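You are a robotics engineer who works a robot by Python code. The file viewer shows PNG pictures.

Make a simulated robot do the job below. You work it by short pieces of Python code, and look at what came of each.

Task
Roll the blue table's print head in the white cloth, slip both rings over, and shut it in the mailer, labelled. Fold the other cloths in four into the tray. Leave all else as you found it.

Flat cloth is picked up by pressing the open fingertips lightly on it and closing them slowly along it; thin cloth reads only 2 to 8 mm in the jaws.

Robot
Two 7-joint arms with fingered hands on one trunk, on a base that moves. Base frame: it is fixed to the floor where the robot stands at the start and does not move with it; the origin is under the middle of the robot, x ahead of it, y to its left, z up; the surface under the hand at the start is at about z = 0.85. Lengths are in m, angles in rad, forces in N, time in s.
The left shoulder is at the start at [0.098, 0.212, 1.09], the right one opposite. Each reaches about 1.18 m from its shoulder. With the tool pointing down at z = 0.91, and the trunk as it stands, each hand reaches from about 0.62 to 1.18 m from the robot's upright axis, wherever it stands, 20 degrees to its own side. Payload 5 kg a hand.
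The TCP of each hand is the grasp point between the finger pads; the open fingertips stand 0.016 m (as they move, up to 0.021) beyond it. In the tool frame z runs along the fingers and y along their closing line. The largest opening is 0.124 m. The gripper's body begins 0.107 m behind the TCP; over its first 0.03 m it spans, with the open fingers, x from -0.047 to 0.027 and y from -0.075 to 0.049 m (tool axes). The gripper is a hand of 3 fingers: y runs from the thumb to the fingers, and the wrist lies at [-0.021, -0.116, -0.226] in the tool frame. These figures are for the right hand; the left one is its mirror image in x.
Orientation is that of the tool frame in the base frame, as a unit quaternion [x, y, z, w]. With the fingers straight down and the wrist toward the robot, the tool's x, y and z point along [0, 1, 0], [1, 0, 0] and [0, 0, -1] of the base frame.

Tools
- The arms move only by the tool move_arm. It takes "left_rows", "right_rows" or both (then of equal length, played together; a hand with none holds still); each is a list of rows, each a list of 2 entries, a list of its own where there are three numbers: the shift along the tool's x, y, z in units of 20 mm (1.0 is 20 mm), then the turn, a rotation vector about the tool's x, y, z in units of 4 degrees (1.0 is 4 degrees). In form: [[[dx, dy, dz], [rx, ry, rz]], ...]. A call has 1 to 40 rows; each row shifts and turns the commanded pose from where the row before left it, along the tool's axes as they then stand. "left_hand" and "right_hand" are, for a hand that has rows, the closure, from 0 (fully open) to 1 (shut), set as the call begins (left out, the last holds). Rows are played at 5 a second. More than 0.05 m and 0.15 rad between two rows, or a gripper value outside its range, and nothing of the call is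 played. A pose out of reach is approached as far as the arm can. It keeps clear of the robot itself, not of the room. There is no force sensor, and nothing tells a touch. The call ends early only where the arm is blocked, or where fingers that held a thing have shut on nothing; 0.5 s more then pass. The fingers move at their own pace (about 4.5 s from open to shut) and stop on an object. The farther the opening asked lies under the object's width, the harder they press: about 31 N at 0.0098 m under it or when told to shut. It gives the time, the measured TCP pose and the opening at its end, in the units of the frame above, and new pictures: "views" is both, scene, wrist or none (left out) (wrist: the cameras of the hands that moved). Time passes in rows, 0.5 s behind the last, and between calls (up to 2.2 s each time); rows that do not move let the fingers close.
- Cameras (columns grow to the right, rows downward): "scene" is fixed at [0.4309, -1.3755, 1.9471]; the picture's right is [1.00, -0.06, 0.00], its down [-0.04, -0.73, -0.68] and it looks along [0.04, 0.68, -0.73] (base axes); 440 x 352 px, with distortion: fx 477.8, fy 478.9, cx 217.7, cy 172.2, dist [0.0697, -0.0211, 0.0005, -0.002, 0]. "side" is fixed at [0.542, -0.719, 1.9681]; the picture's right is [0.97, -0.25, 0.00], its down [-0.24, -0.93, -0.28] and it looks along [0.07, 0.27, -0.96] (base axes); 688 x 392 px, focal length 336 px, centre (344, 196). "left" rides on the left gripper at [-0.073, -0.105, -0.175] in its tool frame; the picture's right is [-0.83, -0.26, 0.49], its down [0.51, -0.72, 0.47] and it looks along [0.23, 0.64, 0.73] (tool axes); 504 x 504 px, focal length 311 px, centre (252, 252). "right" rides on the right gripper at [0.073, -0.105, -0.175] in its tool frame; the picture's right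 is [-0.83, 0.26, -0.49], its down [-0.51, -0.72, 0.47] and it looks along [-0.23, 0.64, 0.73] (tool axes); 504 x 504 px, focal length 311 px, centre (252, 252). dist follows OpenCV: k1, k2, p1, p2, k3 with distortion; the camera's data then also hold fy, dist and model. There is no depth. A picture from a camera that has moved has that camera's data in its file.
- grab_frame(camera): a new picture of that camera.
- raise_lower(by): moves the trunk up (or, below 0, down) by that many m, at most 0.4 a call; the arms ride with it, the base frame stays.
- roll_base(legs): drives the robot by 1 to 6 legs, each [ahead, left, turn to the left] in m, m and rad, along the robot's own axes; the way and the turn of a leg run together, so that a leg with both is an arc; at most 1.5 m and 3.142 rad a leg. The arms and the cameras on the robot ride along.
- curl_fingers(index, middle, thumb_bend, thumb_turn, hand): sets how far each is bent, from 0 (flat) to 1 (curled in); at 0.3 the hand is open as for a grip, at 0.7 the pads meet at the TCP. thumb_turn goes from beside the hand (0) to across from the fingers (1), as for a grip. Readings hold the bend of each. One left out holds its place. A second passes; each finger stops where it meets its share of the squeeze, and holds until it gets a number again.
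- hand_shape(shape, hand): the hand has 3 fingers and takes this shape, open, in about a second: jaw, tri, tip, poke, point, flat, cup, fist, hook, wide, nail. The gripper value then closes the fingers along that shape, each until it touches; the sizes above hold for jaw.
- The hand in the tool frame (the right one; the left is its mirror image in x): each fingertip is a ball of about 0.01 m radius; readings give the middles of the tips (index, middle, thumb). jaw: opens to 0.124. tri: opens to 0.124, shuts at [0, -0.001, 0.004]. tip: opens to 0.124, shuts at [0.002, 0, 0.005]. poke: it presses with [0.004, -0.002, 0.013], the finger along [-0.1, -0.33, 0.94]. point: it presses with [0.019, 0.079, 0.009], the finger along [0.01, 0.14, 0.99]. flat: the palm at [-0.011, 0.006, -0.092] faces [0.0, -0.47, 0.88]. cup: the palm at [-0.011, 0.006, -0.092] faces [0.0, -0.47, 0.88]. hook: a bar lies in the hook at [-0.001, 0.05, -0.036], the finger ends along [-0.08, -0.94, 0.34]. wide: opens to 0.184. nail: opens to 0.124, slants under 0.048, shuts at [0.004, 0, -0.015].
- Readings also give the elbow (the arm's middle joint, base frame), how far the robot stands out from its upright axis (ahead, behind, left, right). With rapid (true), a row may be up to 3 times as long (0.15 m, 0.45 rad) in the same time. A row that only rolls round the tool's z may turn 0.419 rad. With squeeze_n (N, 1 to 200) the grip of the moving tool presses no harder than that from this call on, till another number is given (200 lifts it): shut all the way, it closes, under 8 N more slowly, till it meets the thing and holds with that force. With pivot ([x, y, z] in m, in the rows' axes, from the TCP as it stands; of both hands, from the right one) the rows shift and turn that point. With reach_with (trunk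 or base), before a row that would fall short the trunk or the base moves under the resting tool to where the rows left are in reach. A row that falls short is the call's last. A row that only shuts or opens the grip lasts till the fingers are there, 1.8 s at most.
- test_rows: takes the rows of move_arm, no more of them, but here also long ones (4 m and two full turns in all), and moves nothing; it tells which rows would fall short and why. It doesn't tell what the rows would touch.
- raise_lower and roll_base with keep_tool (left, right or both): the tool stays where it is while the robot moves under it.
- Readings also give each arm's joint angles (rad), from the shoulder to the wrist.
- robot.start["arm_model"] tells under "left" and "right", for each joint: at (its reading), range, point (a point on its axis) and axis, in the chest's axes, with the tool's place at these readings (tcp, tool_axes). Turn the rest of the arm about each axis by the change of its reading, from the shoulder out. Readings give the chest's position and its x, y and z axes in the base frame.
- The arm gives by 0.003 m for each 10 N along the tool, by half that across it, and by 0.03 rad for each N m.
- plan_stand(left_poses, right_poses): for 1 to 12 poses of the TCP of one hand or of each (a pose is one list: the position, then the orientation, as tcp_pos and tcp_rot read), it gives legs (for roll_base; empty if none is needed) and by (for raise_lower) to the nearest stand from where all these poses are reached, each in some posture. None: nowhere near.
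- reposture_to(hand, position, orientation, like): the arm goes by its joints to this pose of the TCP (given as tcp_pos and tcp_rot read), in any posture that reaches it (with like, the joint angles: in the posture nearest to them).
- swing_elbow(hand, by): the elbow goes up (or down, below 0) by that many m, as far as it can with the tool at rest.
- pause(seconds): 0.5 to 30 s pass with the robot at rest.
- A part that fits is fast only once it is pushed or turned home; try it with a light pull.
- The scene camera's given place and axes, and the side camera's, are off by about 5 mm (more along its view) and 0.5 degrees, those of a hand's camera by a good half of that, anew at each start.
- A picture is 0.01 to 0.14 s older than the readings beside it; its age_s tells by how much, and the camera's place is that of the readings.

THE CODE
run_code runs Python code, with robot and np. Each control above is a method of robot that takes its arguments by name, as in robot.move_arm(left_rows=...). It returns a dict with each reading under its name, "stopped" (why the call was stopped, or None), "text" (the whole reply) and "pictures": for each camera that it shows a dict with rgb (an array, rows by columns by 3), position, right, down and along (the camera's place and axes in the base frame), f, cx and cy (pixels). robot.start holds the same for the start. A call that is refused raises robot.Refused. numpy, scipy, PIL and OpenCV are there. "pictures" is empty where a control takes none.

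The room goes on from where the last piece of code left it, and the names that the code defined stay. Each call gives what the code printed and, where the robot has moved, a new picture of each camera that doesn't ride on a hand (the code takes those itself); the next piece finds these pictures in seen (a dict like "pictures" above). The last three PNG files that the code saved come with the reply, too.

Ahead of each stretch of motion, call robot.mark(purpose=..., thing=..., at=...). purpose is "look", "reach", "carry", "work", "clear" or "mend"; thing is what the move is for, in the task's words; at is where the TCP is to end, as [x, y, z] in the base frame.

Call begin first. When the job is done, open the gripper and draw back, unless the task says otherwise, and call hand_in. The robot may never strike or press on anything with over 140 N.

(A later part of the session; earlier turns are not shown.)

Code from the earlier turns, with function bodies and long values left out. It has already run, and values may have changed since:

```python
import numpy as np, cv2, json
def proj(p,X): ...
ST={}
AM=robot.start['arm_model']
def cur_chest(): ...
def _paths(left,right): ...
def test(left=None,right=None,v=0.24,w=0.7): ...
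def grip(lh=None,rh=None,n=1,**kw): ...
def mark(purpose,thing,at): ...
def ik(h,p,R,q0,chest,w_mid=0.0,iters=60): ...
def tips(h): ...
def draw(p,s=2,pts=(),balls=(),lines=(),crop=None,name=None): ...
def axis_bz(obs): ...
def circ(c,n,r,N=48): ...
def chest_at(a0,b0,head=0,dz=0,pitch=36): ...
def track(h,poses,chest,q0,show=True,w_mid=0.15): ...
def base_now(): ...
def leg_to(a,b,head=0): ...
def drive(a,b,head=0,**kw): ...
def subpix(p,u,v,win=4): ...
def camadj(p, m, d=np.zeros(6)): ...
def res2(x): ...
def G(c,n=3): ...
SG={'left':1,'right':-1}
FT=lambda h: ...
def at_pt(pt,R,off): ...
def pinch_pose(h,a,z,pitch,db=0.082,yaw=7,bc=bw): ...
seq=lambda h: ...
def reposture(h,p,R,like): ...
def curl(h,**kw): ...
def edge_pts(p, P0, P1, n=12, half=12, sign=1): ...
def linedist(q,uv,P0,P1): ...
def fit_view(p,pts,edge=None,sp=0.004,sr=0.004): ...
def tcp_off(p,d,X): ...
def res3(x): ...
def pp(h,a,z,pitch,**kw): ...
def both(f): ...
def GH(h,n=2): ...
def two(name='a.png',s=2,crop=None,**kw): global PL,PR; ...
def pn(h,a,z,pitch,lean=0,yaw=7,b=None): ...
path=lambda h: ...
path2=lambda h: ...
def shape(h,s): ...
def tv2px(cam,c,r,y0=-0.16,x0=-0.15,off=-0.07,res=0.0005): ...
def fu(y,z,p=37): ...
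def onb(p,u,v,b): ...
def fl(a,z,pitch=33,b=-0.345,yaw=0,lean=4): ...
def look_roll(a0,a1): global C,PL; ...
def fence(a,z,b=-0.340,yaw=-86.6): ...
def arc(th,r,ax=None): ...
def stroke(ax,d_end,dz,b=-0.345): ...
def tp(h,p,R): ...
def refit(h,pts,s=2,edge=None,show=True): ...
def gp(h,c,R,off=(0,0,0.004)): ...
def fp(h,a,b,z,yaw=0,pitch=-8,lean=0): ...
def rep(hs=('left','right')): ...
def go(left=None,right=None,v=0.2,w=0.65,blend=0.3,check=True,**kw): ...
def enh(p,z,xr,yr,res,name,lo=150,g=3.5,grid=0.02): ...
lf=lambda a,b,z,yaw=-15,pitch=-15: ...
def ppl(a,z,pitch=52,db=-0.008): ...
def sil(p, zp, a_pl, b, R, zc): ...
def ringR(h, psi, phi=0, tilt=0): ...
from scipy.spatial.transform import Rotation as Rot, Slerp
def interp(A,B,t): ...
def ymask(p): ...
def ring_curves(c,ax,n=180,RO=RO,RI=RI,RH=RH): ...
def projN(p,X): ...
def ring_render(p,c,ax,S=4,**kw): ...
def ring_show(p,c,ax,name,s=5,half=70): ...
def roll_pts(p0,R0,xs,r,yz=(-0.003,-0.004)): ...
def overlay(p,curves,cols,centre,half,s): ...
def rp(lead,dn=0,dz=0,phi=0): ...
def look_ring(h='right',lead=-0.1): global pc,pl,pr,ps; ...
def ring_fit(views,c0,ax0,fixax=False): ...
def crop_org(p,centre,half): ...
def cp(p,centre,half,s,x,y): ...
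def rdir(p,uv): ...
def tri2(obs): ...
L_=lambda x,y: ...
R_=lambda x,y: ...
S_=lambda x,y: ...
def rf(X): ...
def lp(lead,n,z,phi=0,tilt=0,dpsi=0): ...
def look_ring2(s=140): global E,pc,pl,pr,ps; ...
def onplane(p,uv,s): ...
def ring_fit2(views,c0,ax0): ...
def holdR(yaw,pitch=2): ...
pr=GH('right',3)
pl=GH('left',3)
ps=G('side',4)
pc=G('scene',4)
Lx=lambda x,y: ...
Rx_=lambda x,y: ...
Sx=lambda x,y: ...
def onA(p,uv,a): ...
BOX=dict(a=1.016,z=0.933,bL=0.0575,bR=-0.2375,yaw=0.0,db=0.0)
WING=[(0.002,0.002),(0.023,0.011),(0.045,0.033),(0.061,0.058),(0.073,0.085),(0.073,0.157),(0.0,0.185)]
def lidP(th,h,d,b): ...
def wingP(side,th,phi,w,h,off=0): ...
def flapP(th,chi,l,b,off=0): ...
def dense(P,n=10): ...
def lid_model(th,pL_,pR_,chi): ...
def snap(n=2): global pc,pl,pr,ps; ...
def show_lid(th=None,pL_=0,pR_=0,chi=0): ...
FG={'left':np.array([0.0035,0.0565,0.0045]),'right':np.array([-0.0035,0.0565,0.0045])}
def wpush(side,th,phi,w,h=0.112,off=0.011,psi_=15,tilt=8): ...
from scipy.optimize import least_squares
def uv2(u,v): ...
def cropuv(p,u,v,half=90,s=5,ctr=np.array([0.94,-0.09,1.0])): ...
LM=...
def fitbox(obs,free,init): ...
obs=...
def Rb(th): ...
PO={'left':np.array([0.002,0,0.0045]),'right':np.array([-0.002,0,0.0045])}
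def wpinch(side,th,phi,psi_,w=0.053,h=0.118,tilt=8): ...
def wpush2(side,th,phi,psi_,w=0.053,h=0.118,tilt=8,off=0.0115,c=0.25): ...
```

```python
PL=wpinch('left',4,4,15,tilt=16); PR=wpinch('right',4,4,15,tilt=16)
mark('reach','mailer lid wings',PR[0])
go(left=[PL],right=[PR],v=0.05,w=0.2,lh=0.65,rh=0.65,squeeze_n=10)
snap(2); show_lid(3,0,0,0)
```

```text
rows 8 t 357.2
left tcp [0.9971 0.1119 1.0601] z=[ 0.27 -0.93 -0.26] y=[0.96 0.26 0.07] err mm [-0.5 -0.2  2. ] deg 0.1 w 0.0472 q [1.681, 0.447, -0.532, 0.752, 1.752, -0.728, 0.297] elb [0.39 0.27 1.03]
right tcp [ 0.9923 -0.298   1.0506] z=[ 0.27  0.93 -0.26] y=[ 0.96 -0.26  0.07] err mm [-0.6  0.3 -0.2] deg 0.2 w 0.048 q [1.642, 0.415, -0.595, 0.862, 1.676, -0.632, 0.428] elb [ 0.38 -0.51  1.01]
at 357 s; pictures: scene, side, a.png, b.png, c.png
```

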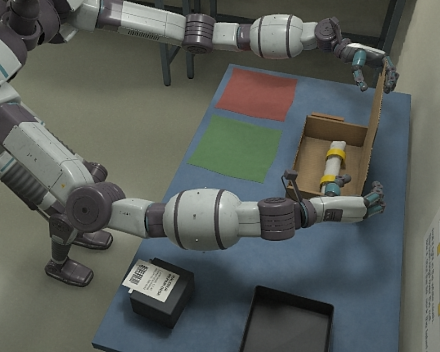

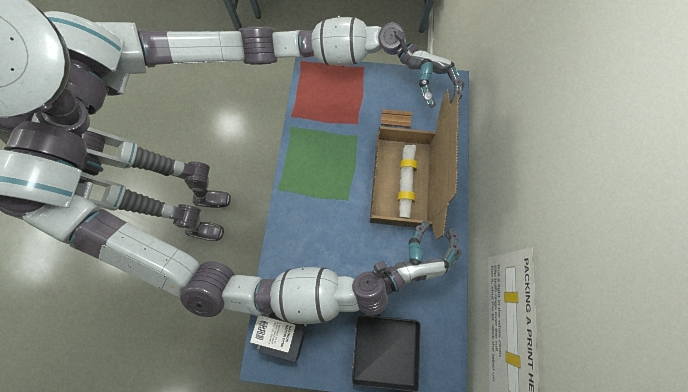

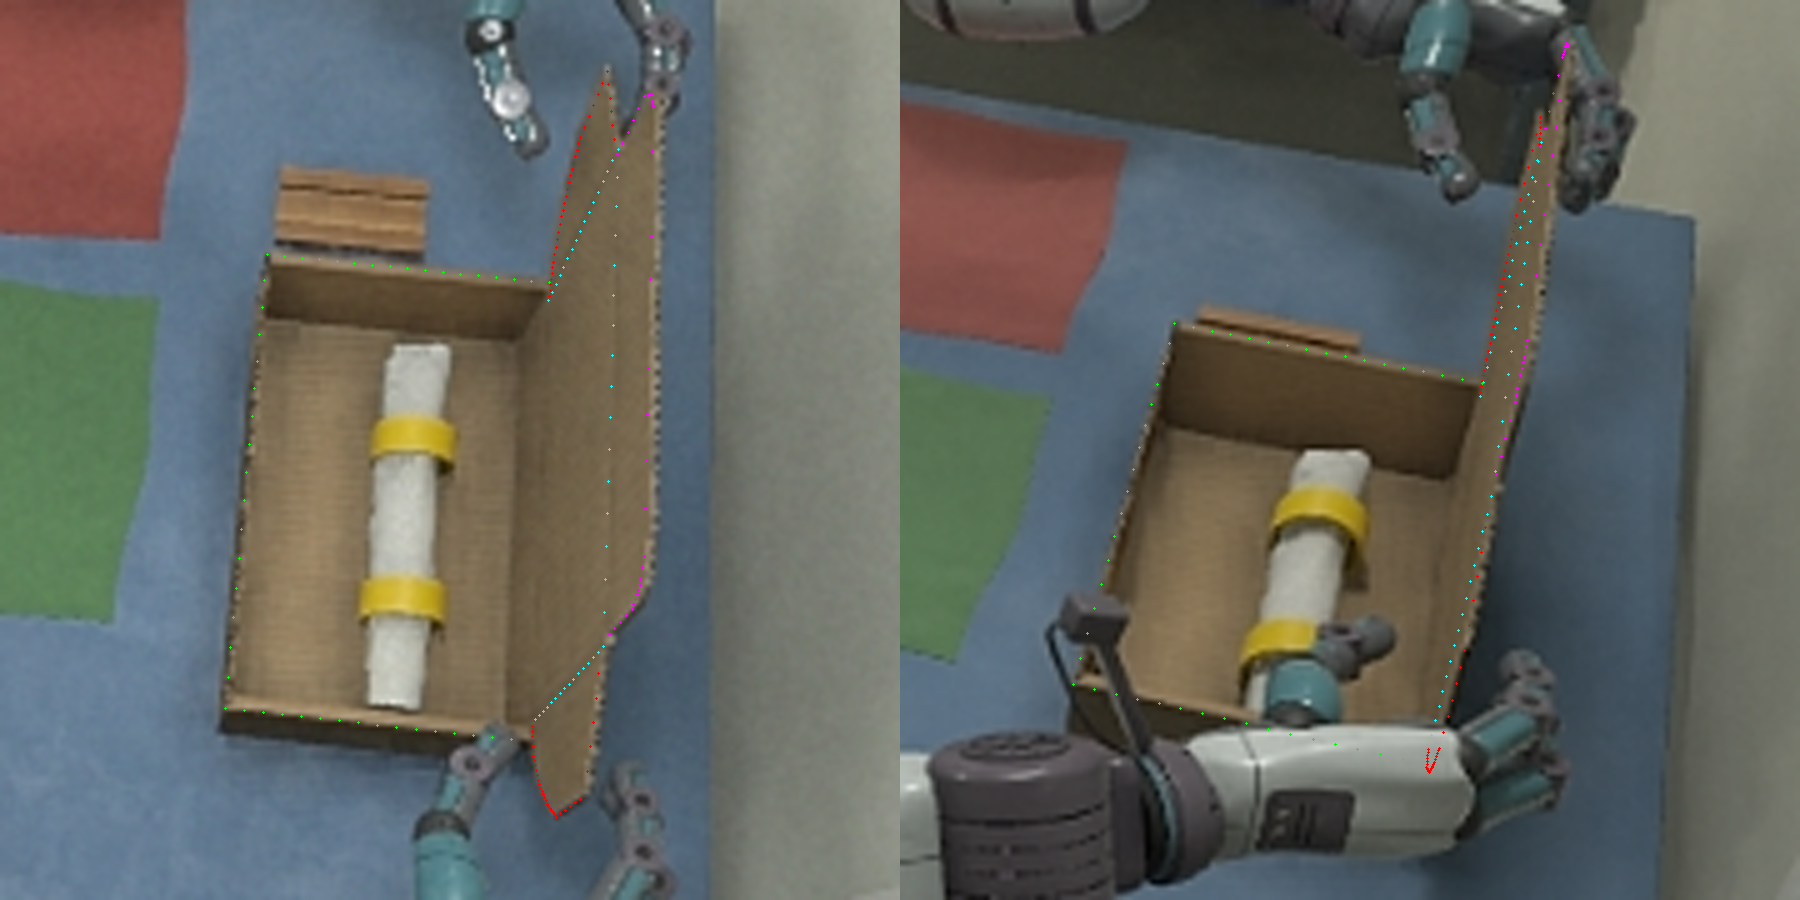

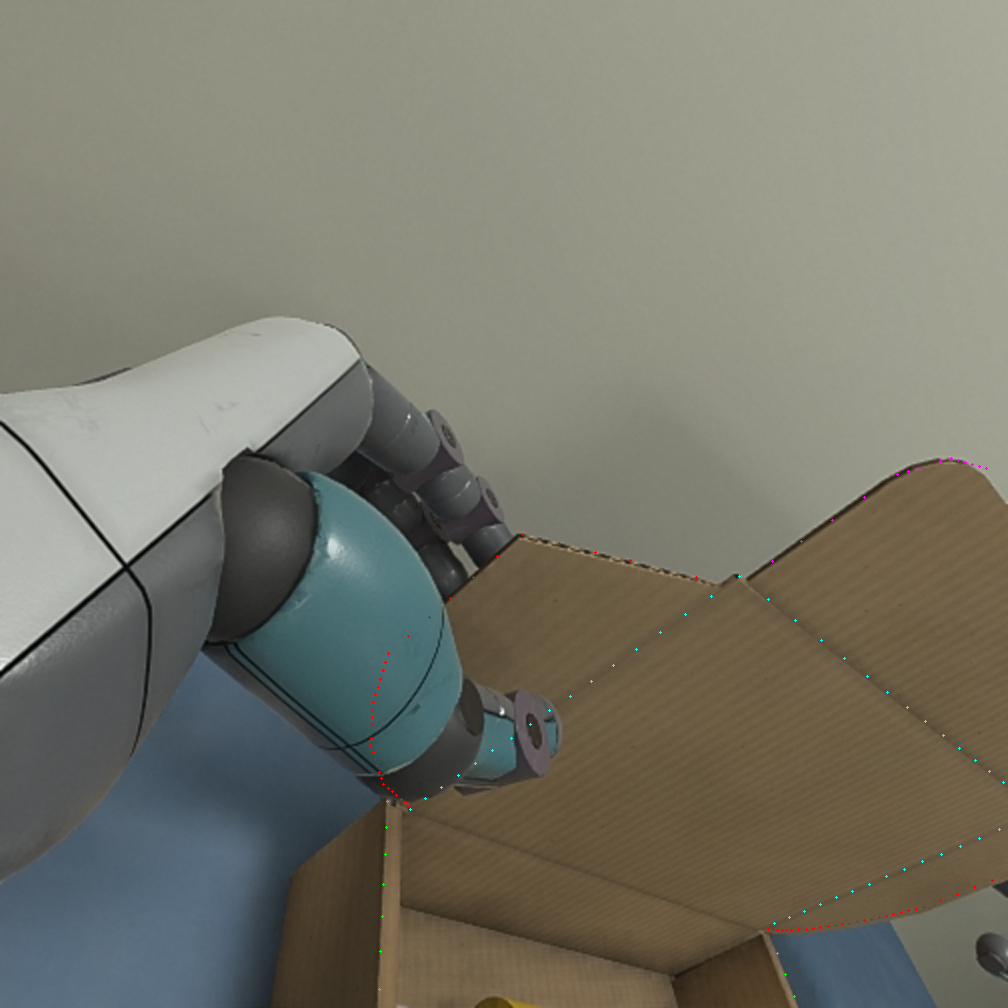

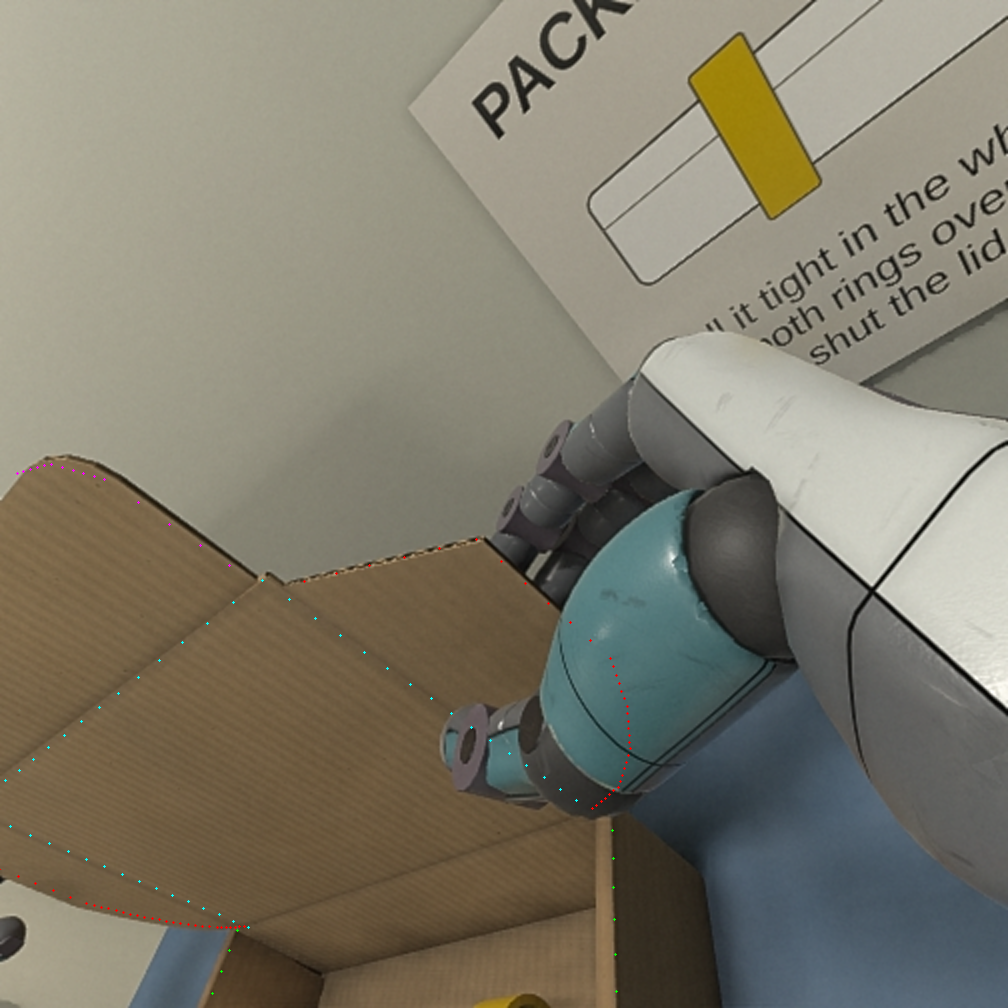

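```python
grip(lh=1,rh=1,squeeze_n=10)
print(ST['left_width'],ST['right_width'])
if max(ST['left_width'],ST['right_width'])>0.008: grip(lh=1,rh=1,n=2)
snap(1); show_lid(4,4,4,0)
```

```text
rows 1 t 360.2
left tcp [0.9975 0.1121 1.0597] z=[ 0.27 -0.93 -0.26] y=[0.96 0.26 0.07] err mm [-0.2  0.   1.6] deg 0.1 w 0.0 q [1.681, 0.447, -0.532, 0.752, 1.752, -0.728, 0.298] elb [0.39 0.27 1.03]
right tcp [ 0.9926 -0.2977  1.0501] z=[ 0.27  0.93 -0.26] y=[ 0.96 -0.26  0.07] err mm [-0.3  0.7 -0.7] deg 0.2 w 0.0036 q [1.642, 0.414, -0.595, 0.862, 1.676, -0.632, 0.426] elb [ 0.38 -0.51  1.01]
0.0 0.0036
at 360 s; pictures: scene, side, a.png, b.png, c.png
```

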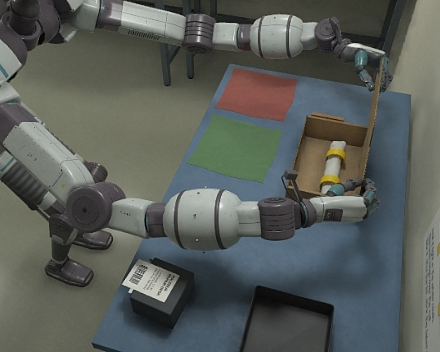

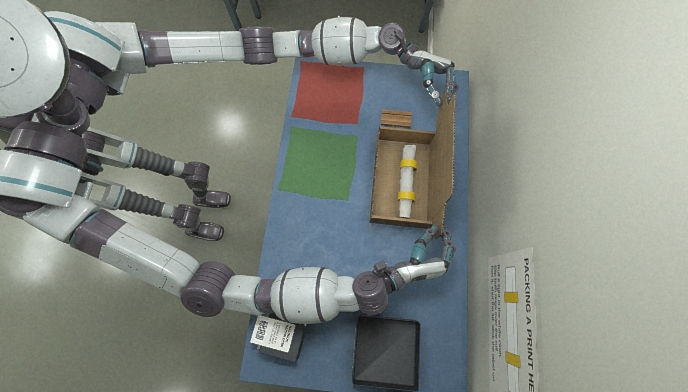

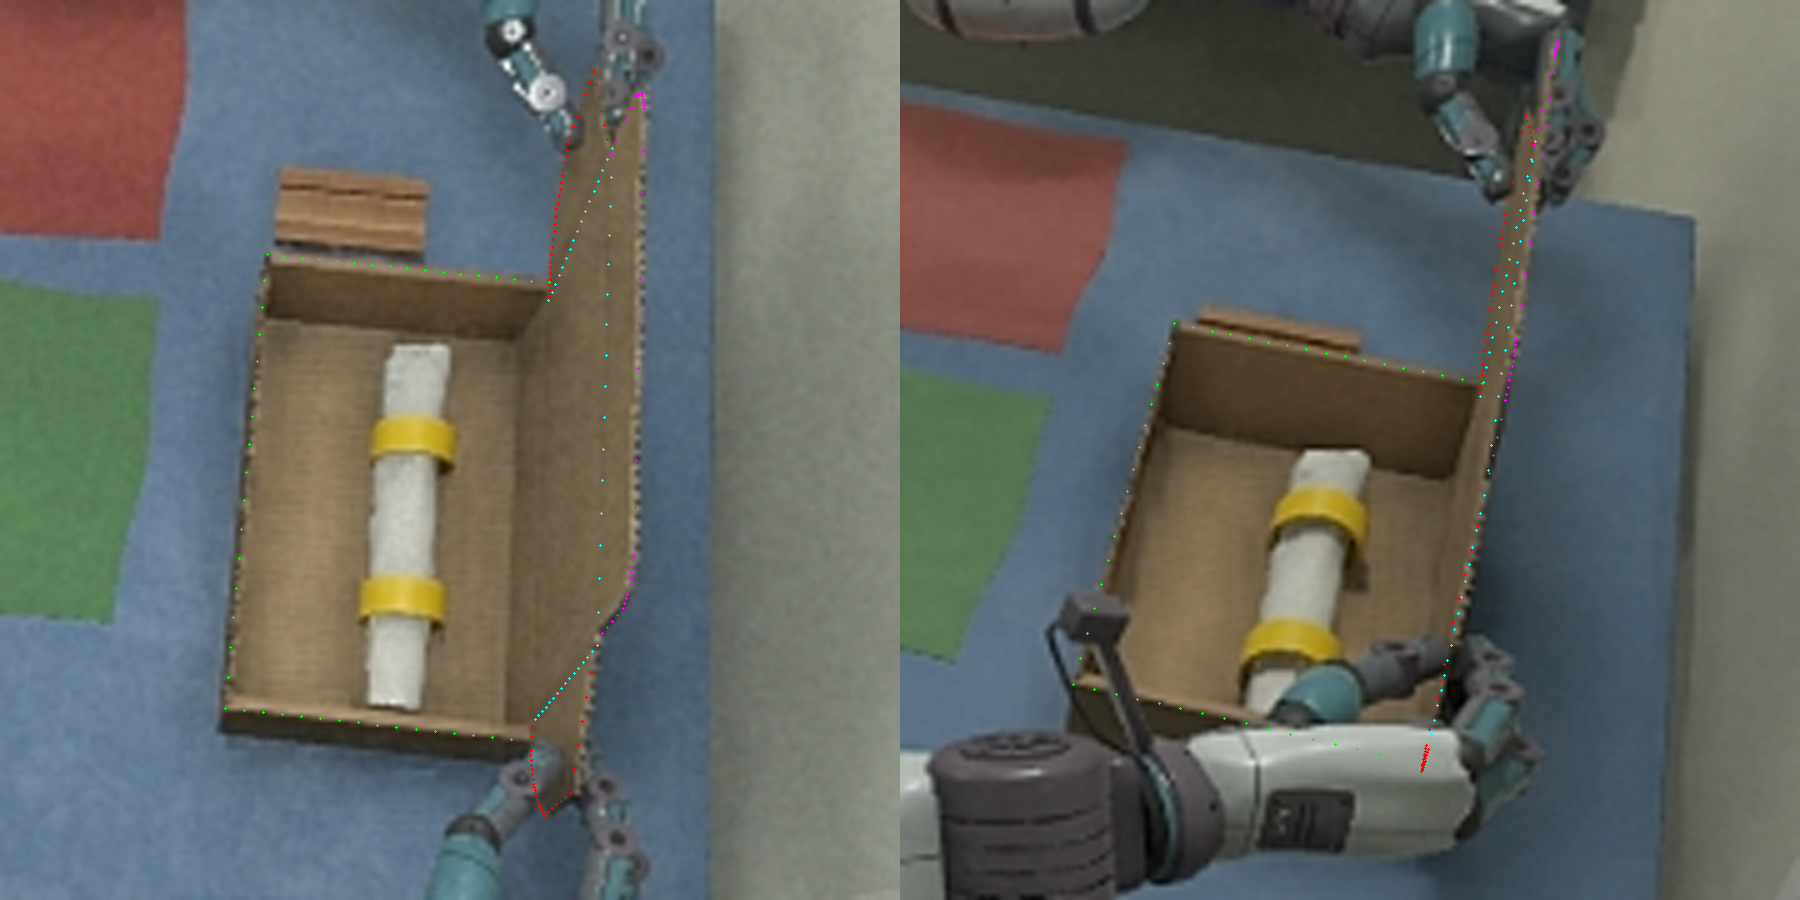

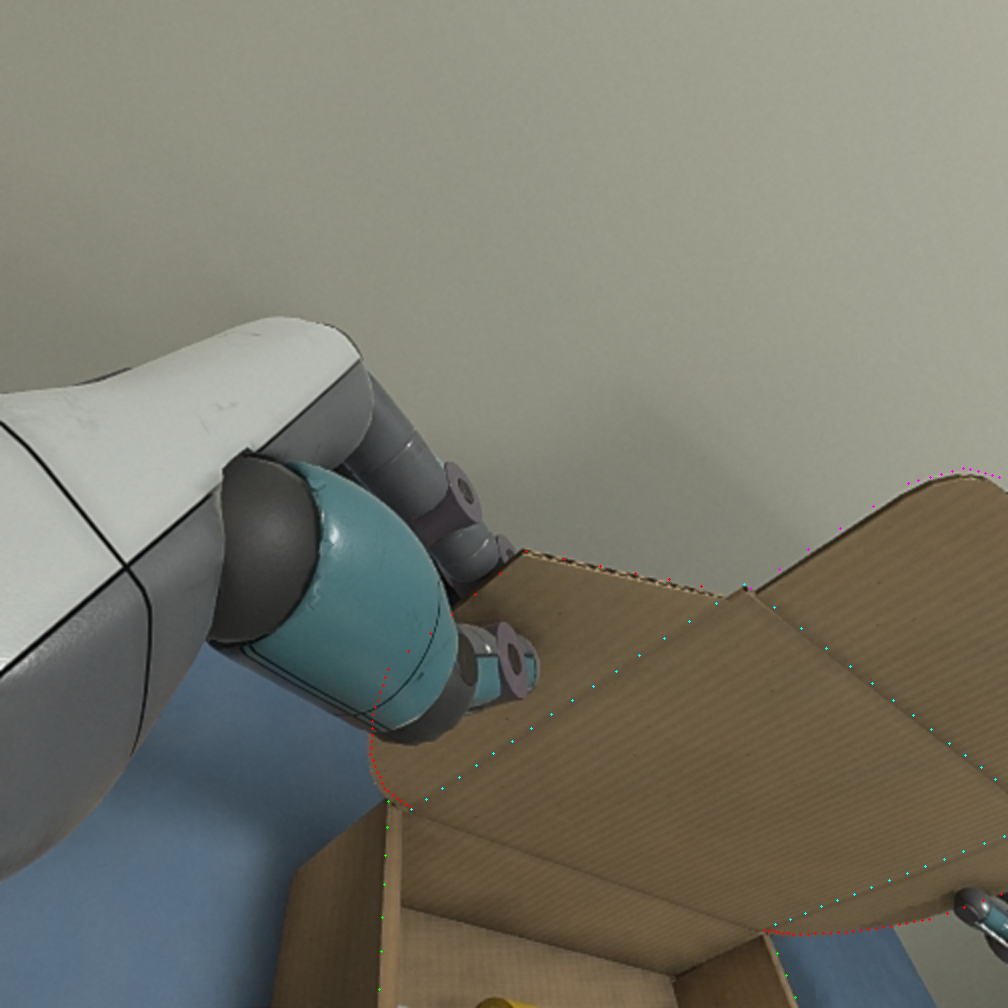

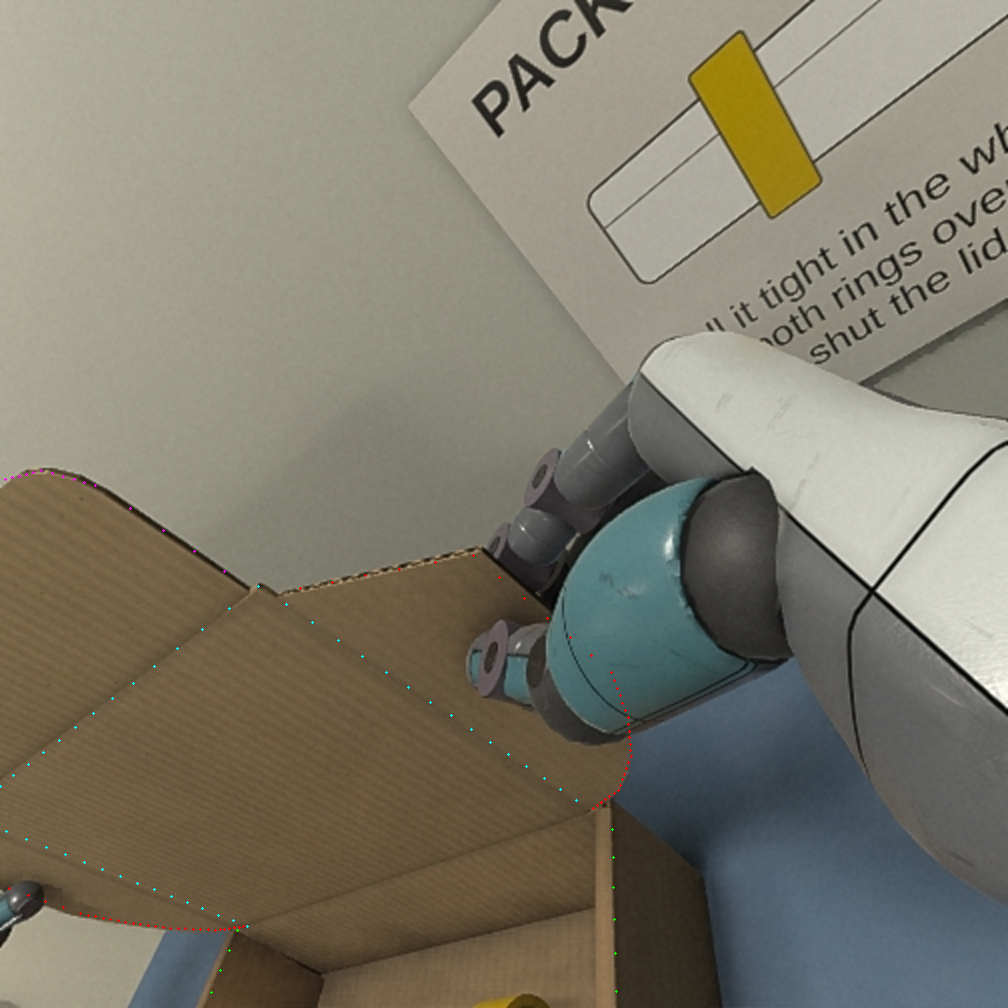

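```python
S=[(12,24),(22,33),(33,41),(45,48)]
L=[wpinch('left',4,f,p,tilt=16) for f,p in S]; R_=[wpinch('right',4,f,p,tilt=16) for f,p in S]
mark('work','mailer lid wings',R_[-1][0])
go(left=L,right=R_,v=0.05,w=0.35)
snap(1); show_lid(4,45,45,0)
```

```text
rows 10 t 362.6
left tcp [0.9616 0.097  1.0585] z=[ 0.73 -0.64 -0.22] y=[0.67 0.74 0.06] err mm [-0.4  1.2  2.8] deg 0.6 w 0.0 q [1.393, 0.475, -0.489, 1.389, 0.222, -0.642, 1.869] elb [0.32 0.29 0.93]
right tcp [ 0.9566 -0.2849  1.0479] z=[ 0.74  0.64 -0.23] y=[ 0.66 -0.75  0.05] err mm [-0.9 -3.3 -0.5] deg 0.4 w 0.0022 q [1.367, 0.354, -0.466, 1.412, 0.094, -0.7, 1.887] elb [ 0.33 -0.49  0.9 ]
at 363 s; pictures: scene, side, a.png, b.png, c.png
```

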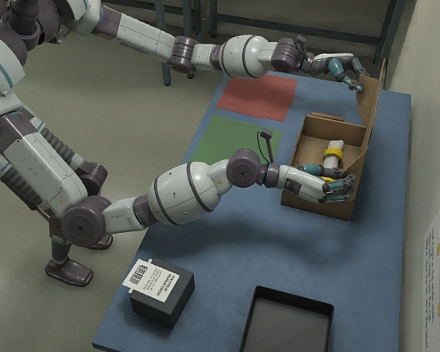

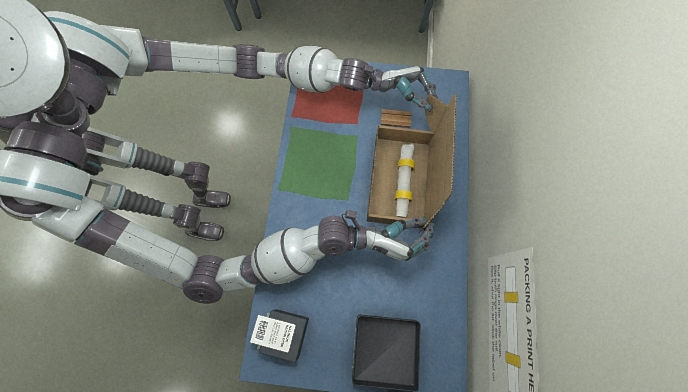

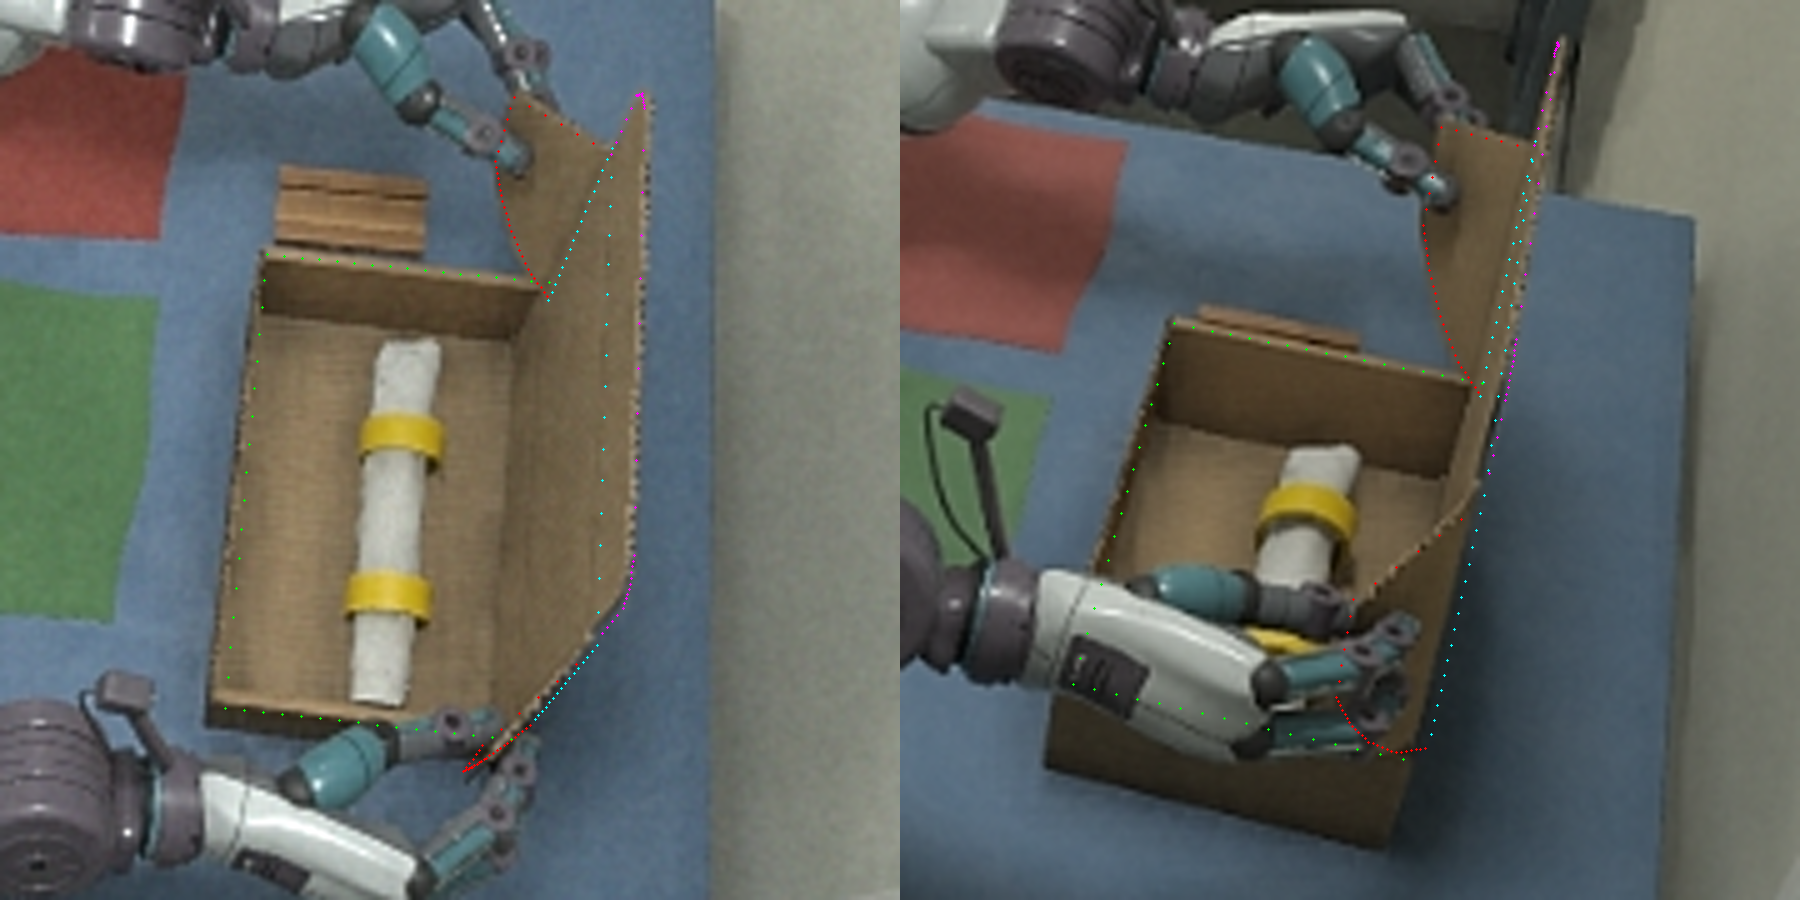

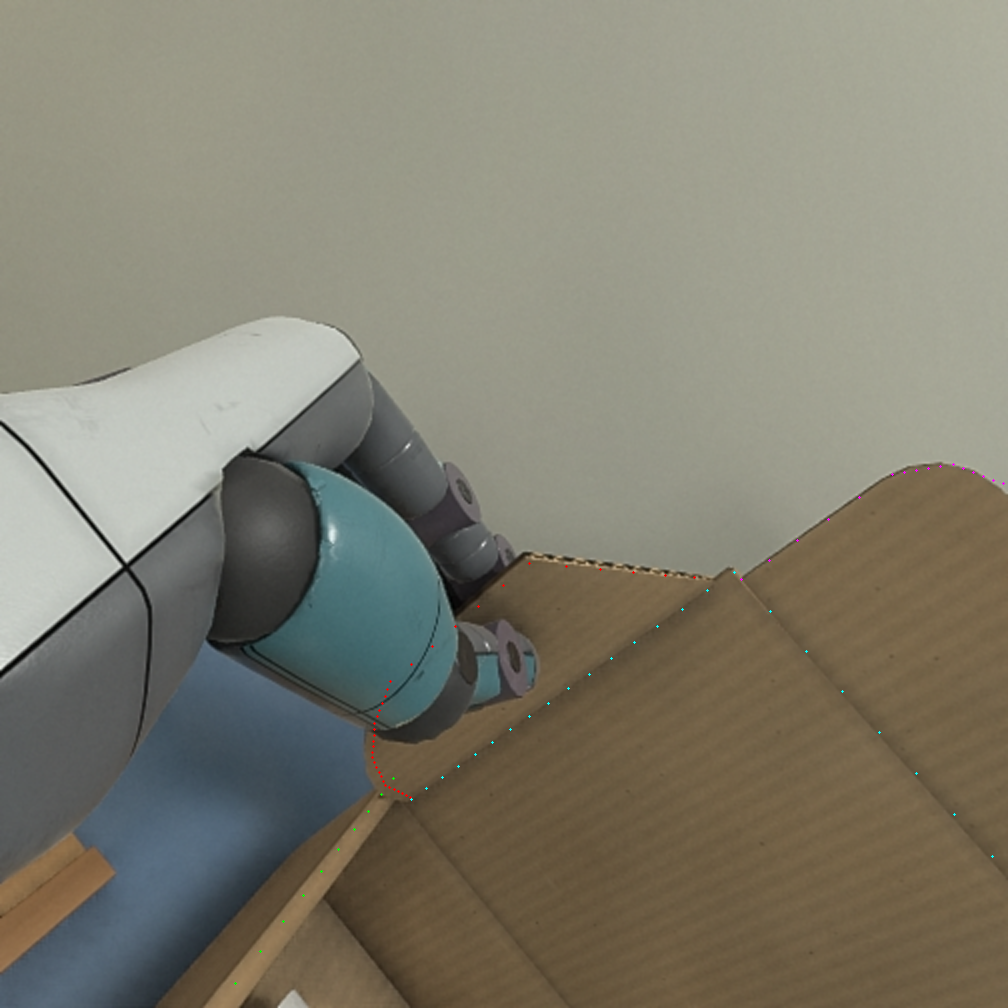

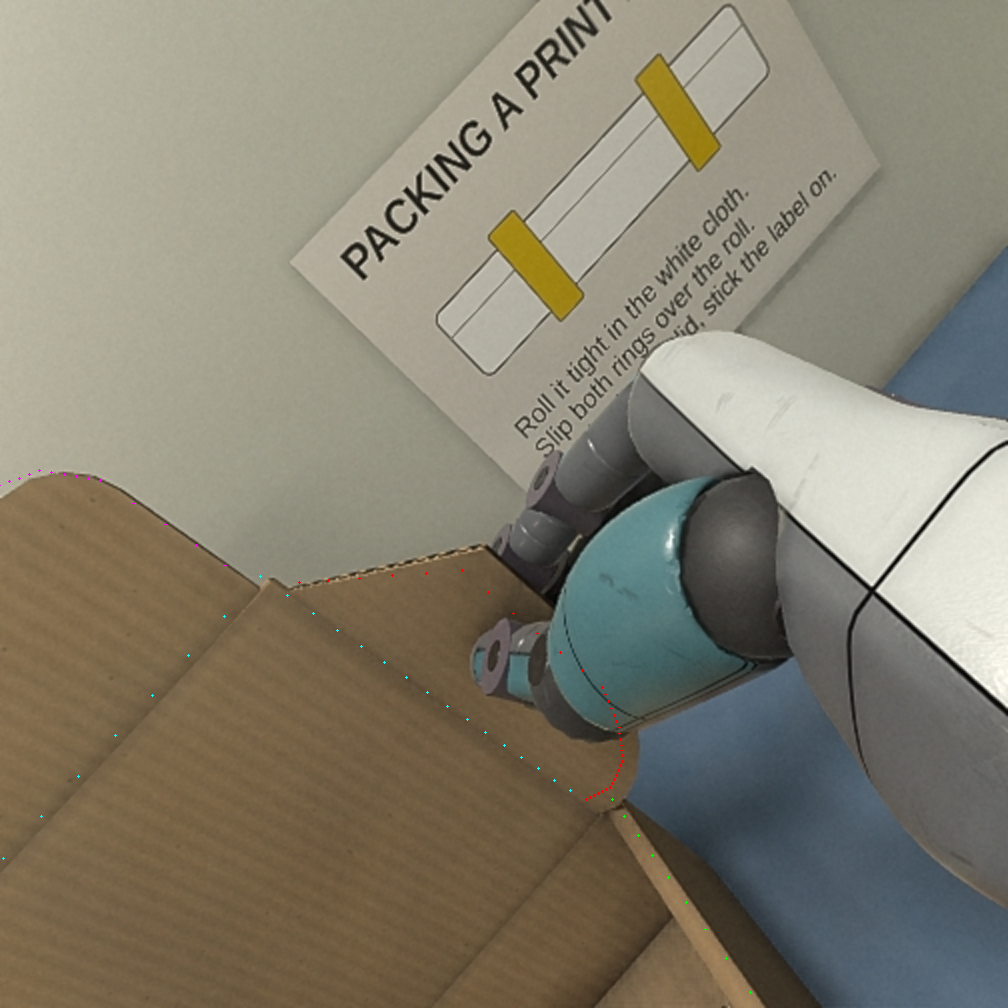

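```python
obs=[(pl,'wL',uv2(526,553)),(pl,'lL',uv2(731,568)),(pr,'wR',uv2(486,546)),(pr,'lR',uv2(271,578)),
     (ps,'cL',cropuv(ps,261,249)),(ps,'cR',cropuv(ps,208,701)),(pc,'cL',cropuv(pc,1171-900,317)),(ps,'hL',cropuv(ps,541,293)),(pc,'hL',cropuv(pc,1473-900,386)),(pc,'lR',cropuv(pc,1463-900,512))]
f=fitbox(obs,['a','db','yaw','th','pL','pR'],dict(th=4,pL=43,pR=43))
```

```text
{'a': np.float64(1.0018), 'db': np.float64(-0.0026), 'yaw': np.float64(-1.6331), 'th': np.float64(3.2776), 'pL': np.float64(41.4646), 'pR': np.float64(34.2198)} res mm [ 0.4 -0.1  2.3  2.8 -2.3 -0.4 -3.7  0.9  0.1 -0.1  0.1  0.3 -1.2  0.3
  0.7  3.5 -0.3  5.1  1.6 -9.2]
at 363 s; pictures: none, as the robot has not moved
```

```python
BOX.update(a=1.0045,db=-0.002,yaw=-1.2)
S=[(55,53),(66,57),(77,60),(88,62),(98,63)]
L=[wpinch('left',3,f,p,w=0.051,tilt=16) for f,p in S]; R_=[wpinch('right',3,f,p,w=0.051,tilt=16) for f,p in S]
mark('work','mailer lid wings',R_[-1][0])
go(left=L,right=R_,v=0.04,w=0.3)
snap(1); show_lid(3,98,98,0)
```

```text
rows 8 t 364.7
left tcp [0.9464 0.0552 1.0601] z=[ 0.88 -0.42 -0.22] y=[0.44 0.9  0.03] err mm [-0.9  4.9  4.3] deg 1.3 w 0.0 q [1.33, 0.267, -0.403, 1.484, -0.269, -0.934, 2.101] elb [0.33 0.2  0.88]
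right tcp [ 0.9386 -0.2428  1.0484] z=[ 0.88  0.42 -0.23] y=[ 0.43 -0.9   0.03] err mm [-0.9 -6.5 -0.1] deg 1.3 w 0.0056 q [1.358, 0.234, -0.536, 1.477, -0.347, -1.004, 2.225] elb [ 0.34 -0.43  0.89]
at 365 s; pictures: scene, side, a.png, b.png, c.png
```

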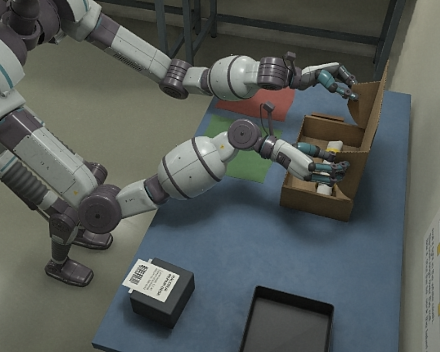

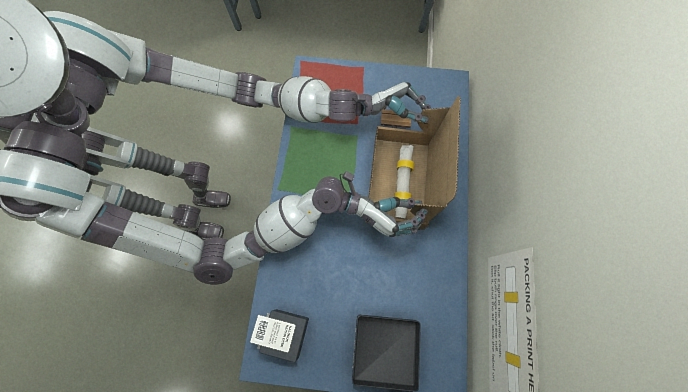

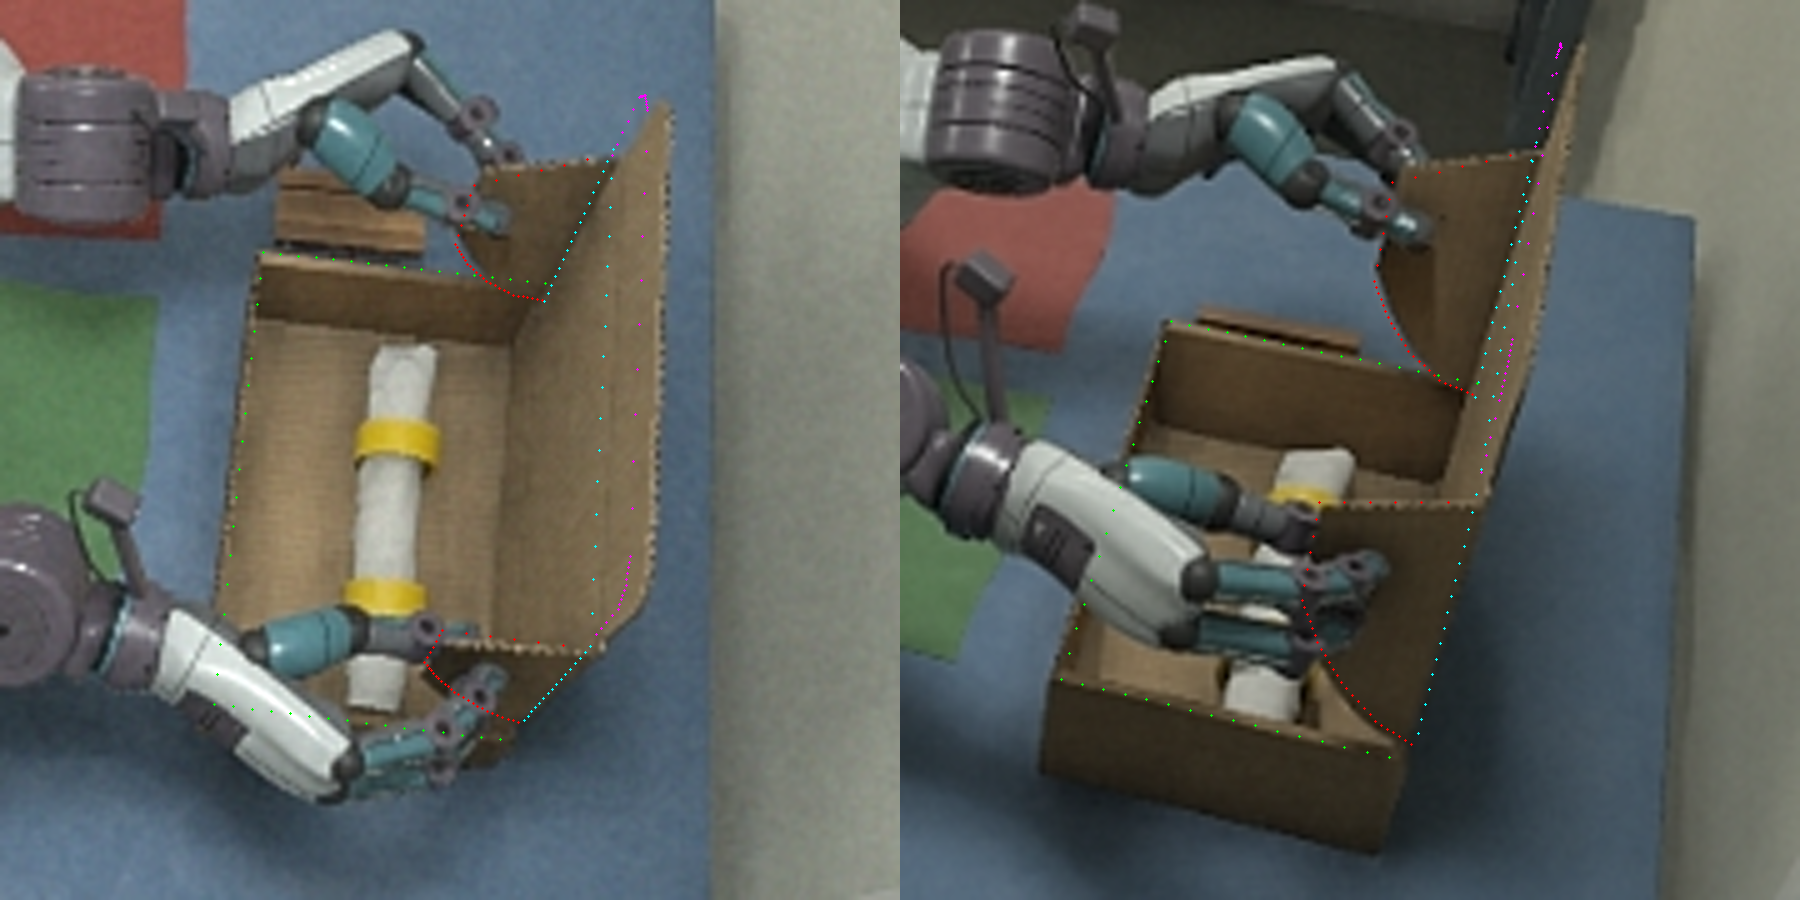

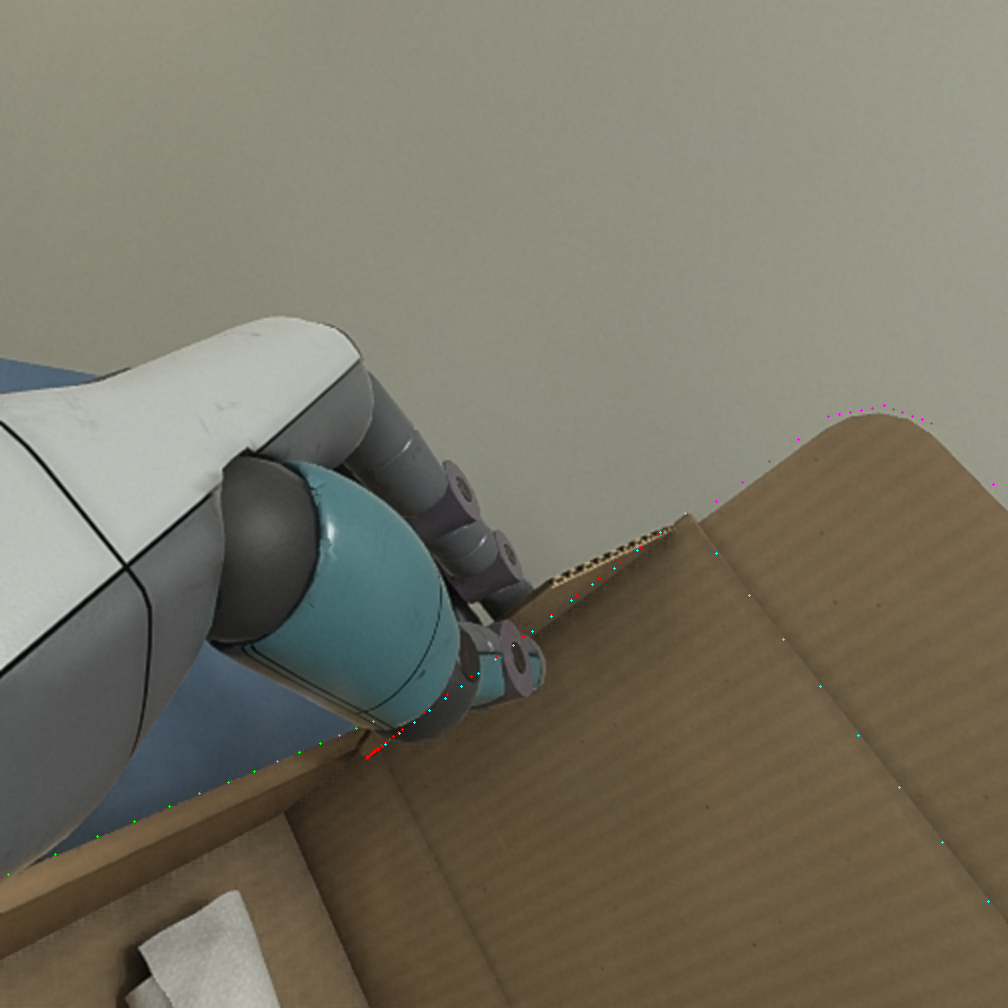

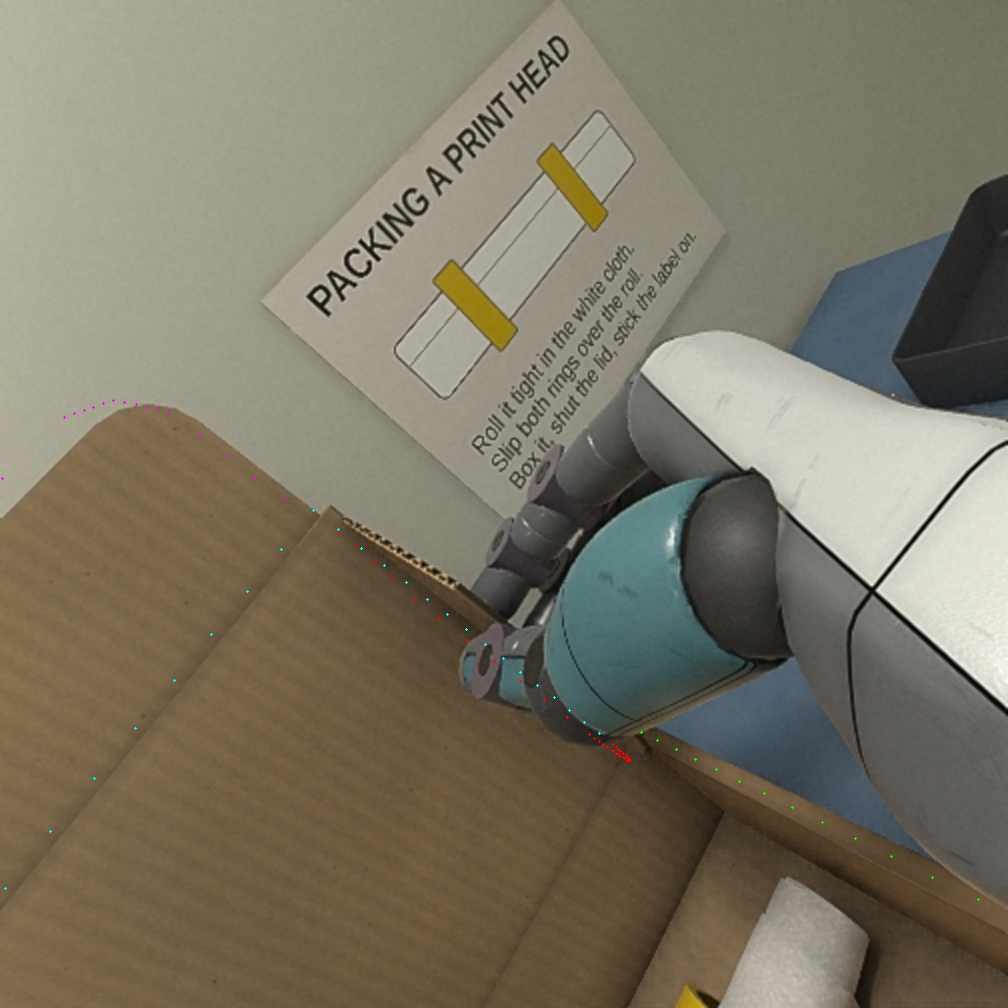

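```python
grip(lh=0.5,rh=0.5)
snap(2); show_lid(2,80,80,-8)
```

```text
rows 1 t 367.3
left tcp [0.9471 0.05   1.0573] z=[ 0.87 -0.44 -0.23] y=[0.45 0.89 0.02] err mm [-0.2 -0.3  1.5] deg 0.2 w 0.0626 q [1.332, 0.267, -0.408, 1.48, -0.244, -0.927, 2.086] elb [0.33 0.2  0.88]
right tcp [ 0.9391 -0.2369  1.0484] z=[ 0.87  0.44 -0.23] y=[ 0.45 -0.89  0.03] err mm [-0.4 -0.6 -0.1] deg 0.3 w 0.064 q [1.36, 0.234, -0.538, 1.475, -0.325, -0.991, 2.215] elb [ 0.34 -0.43  0.89]
at 367 s; pictures: scene, side, a.png, b.png, c.png
```

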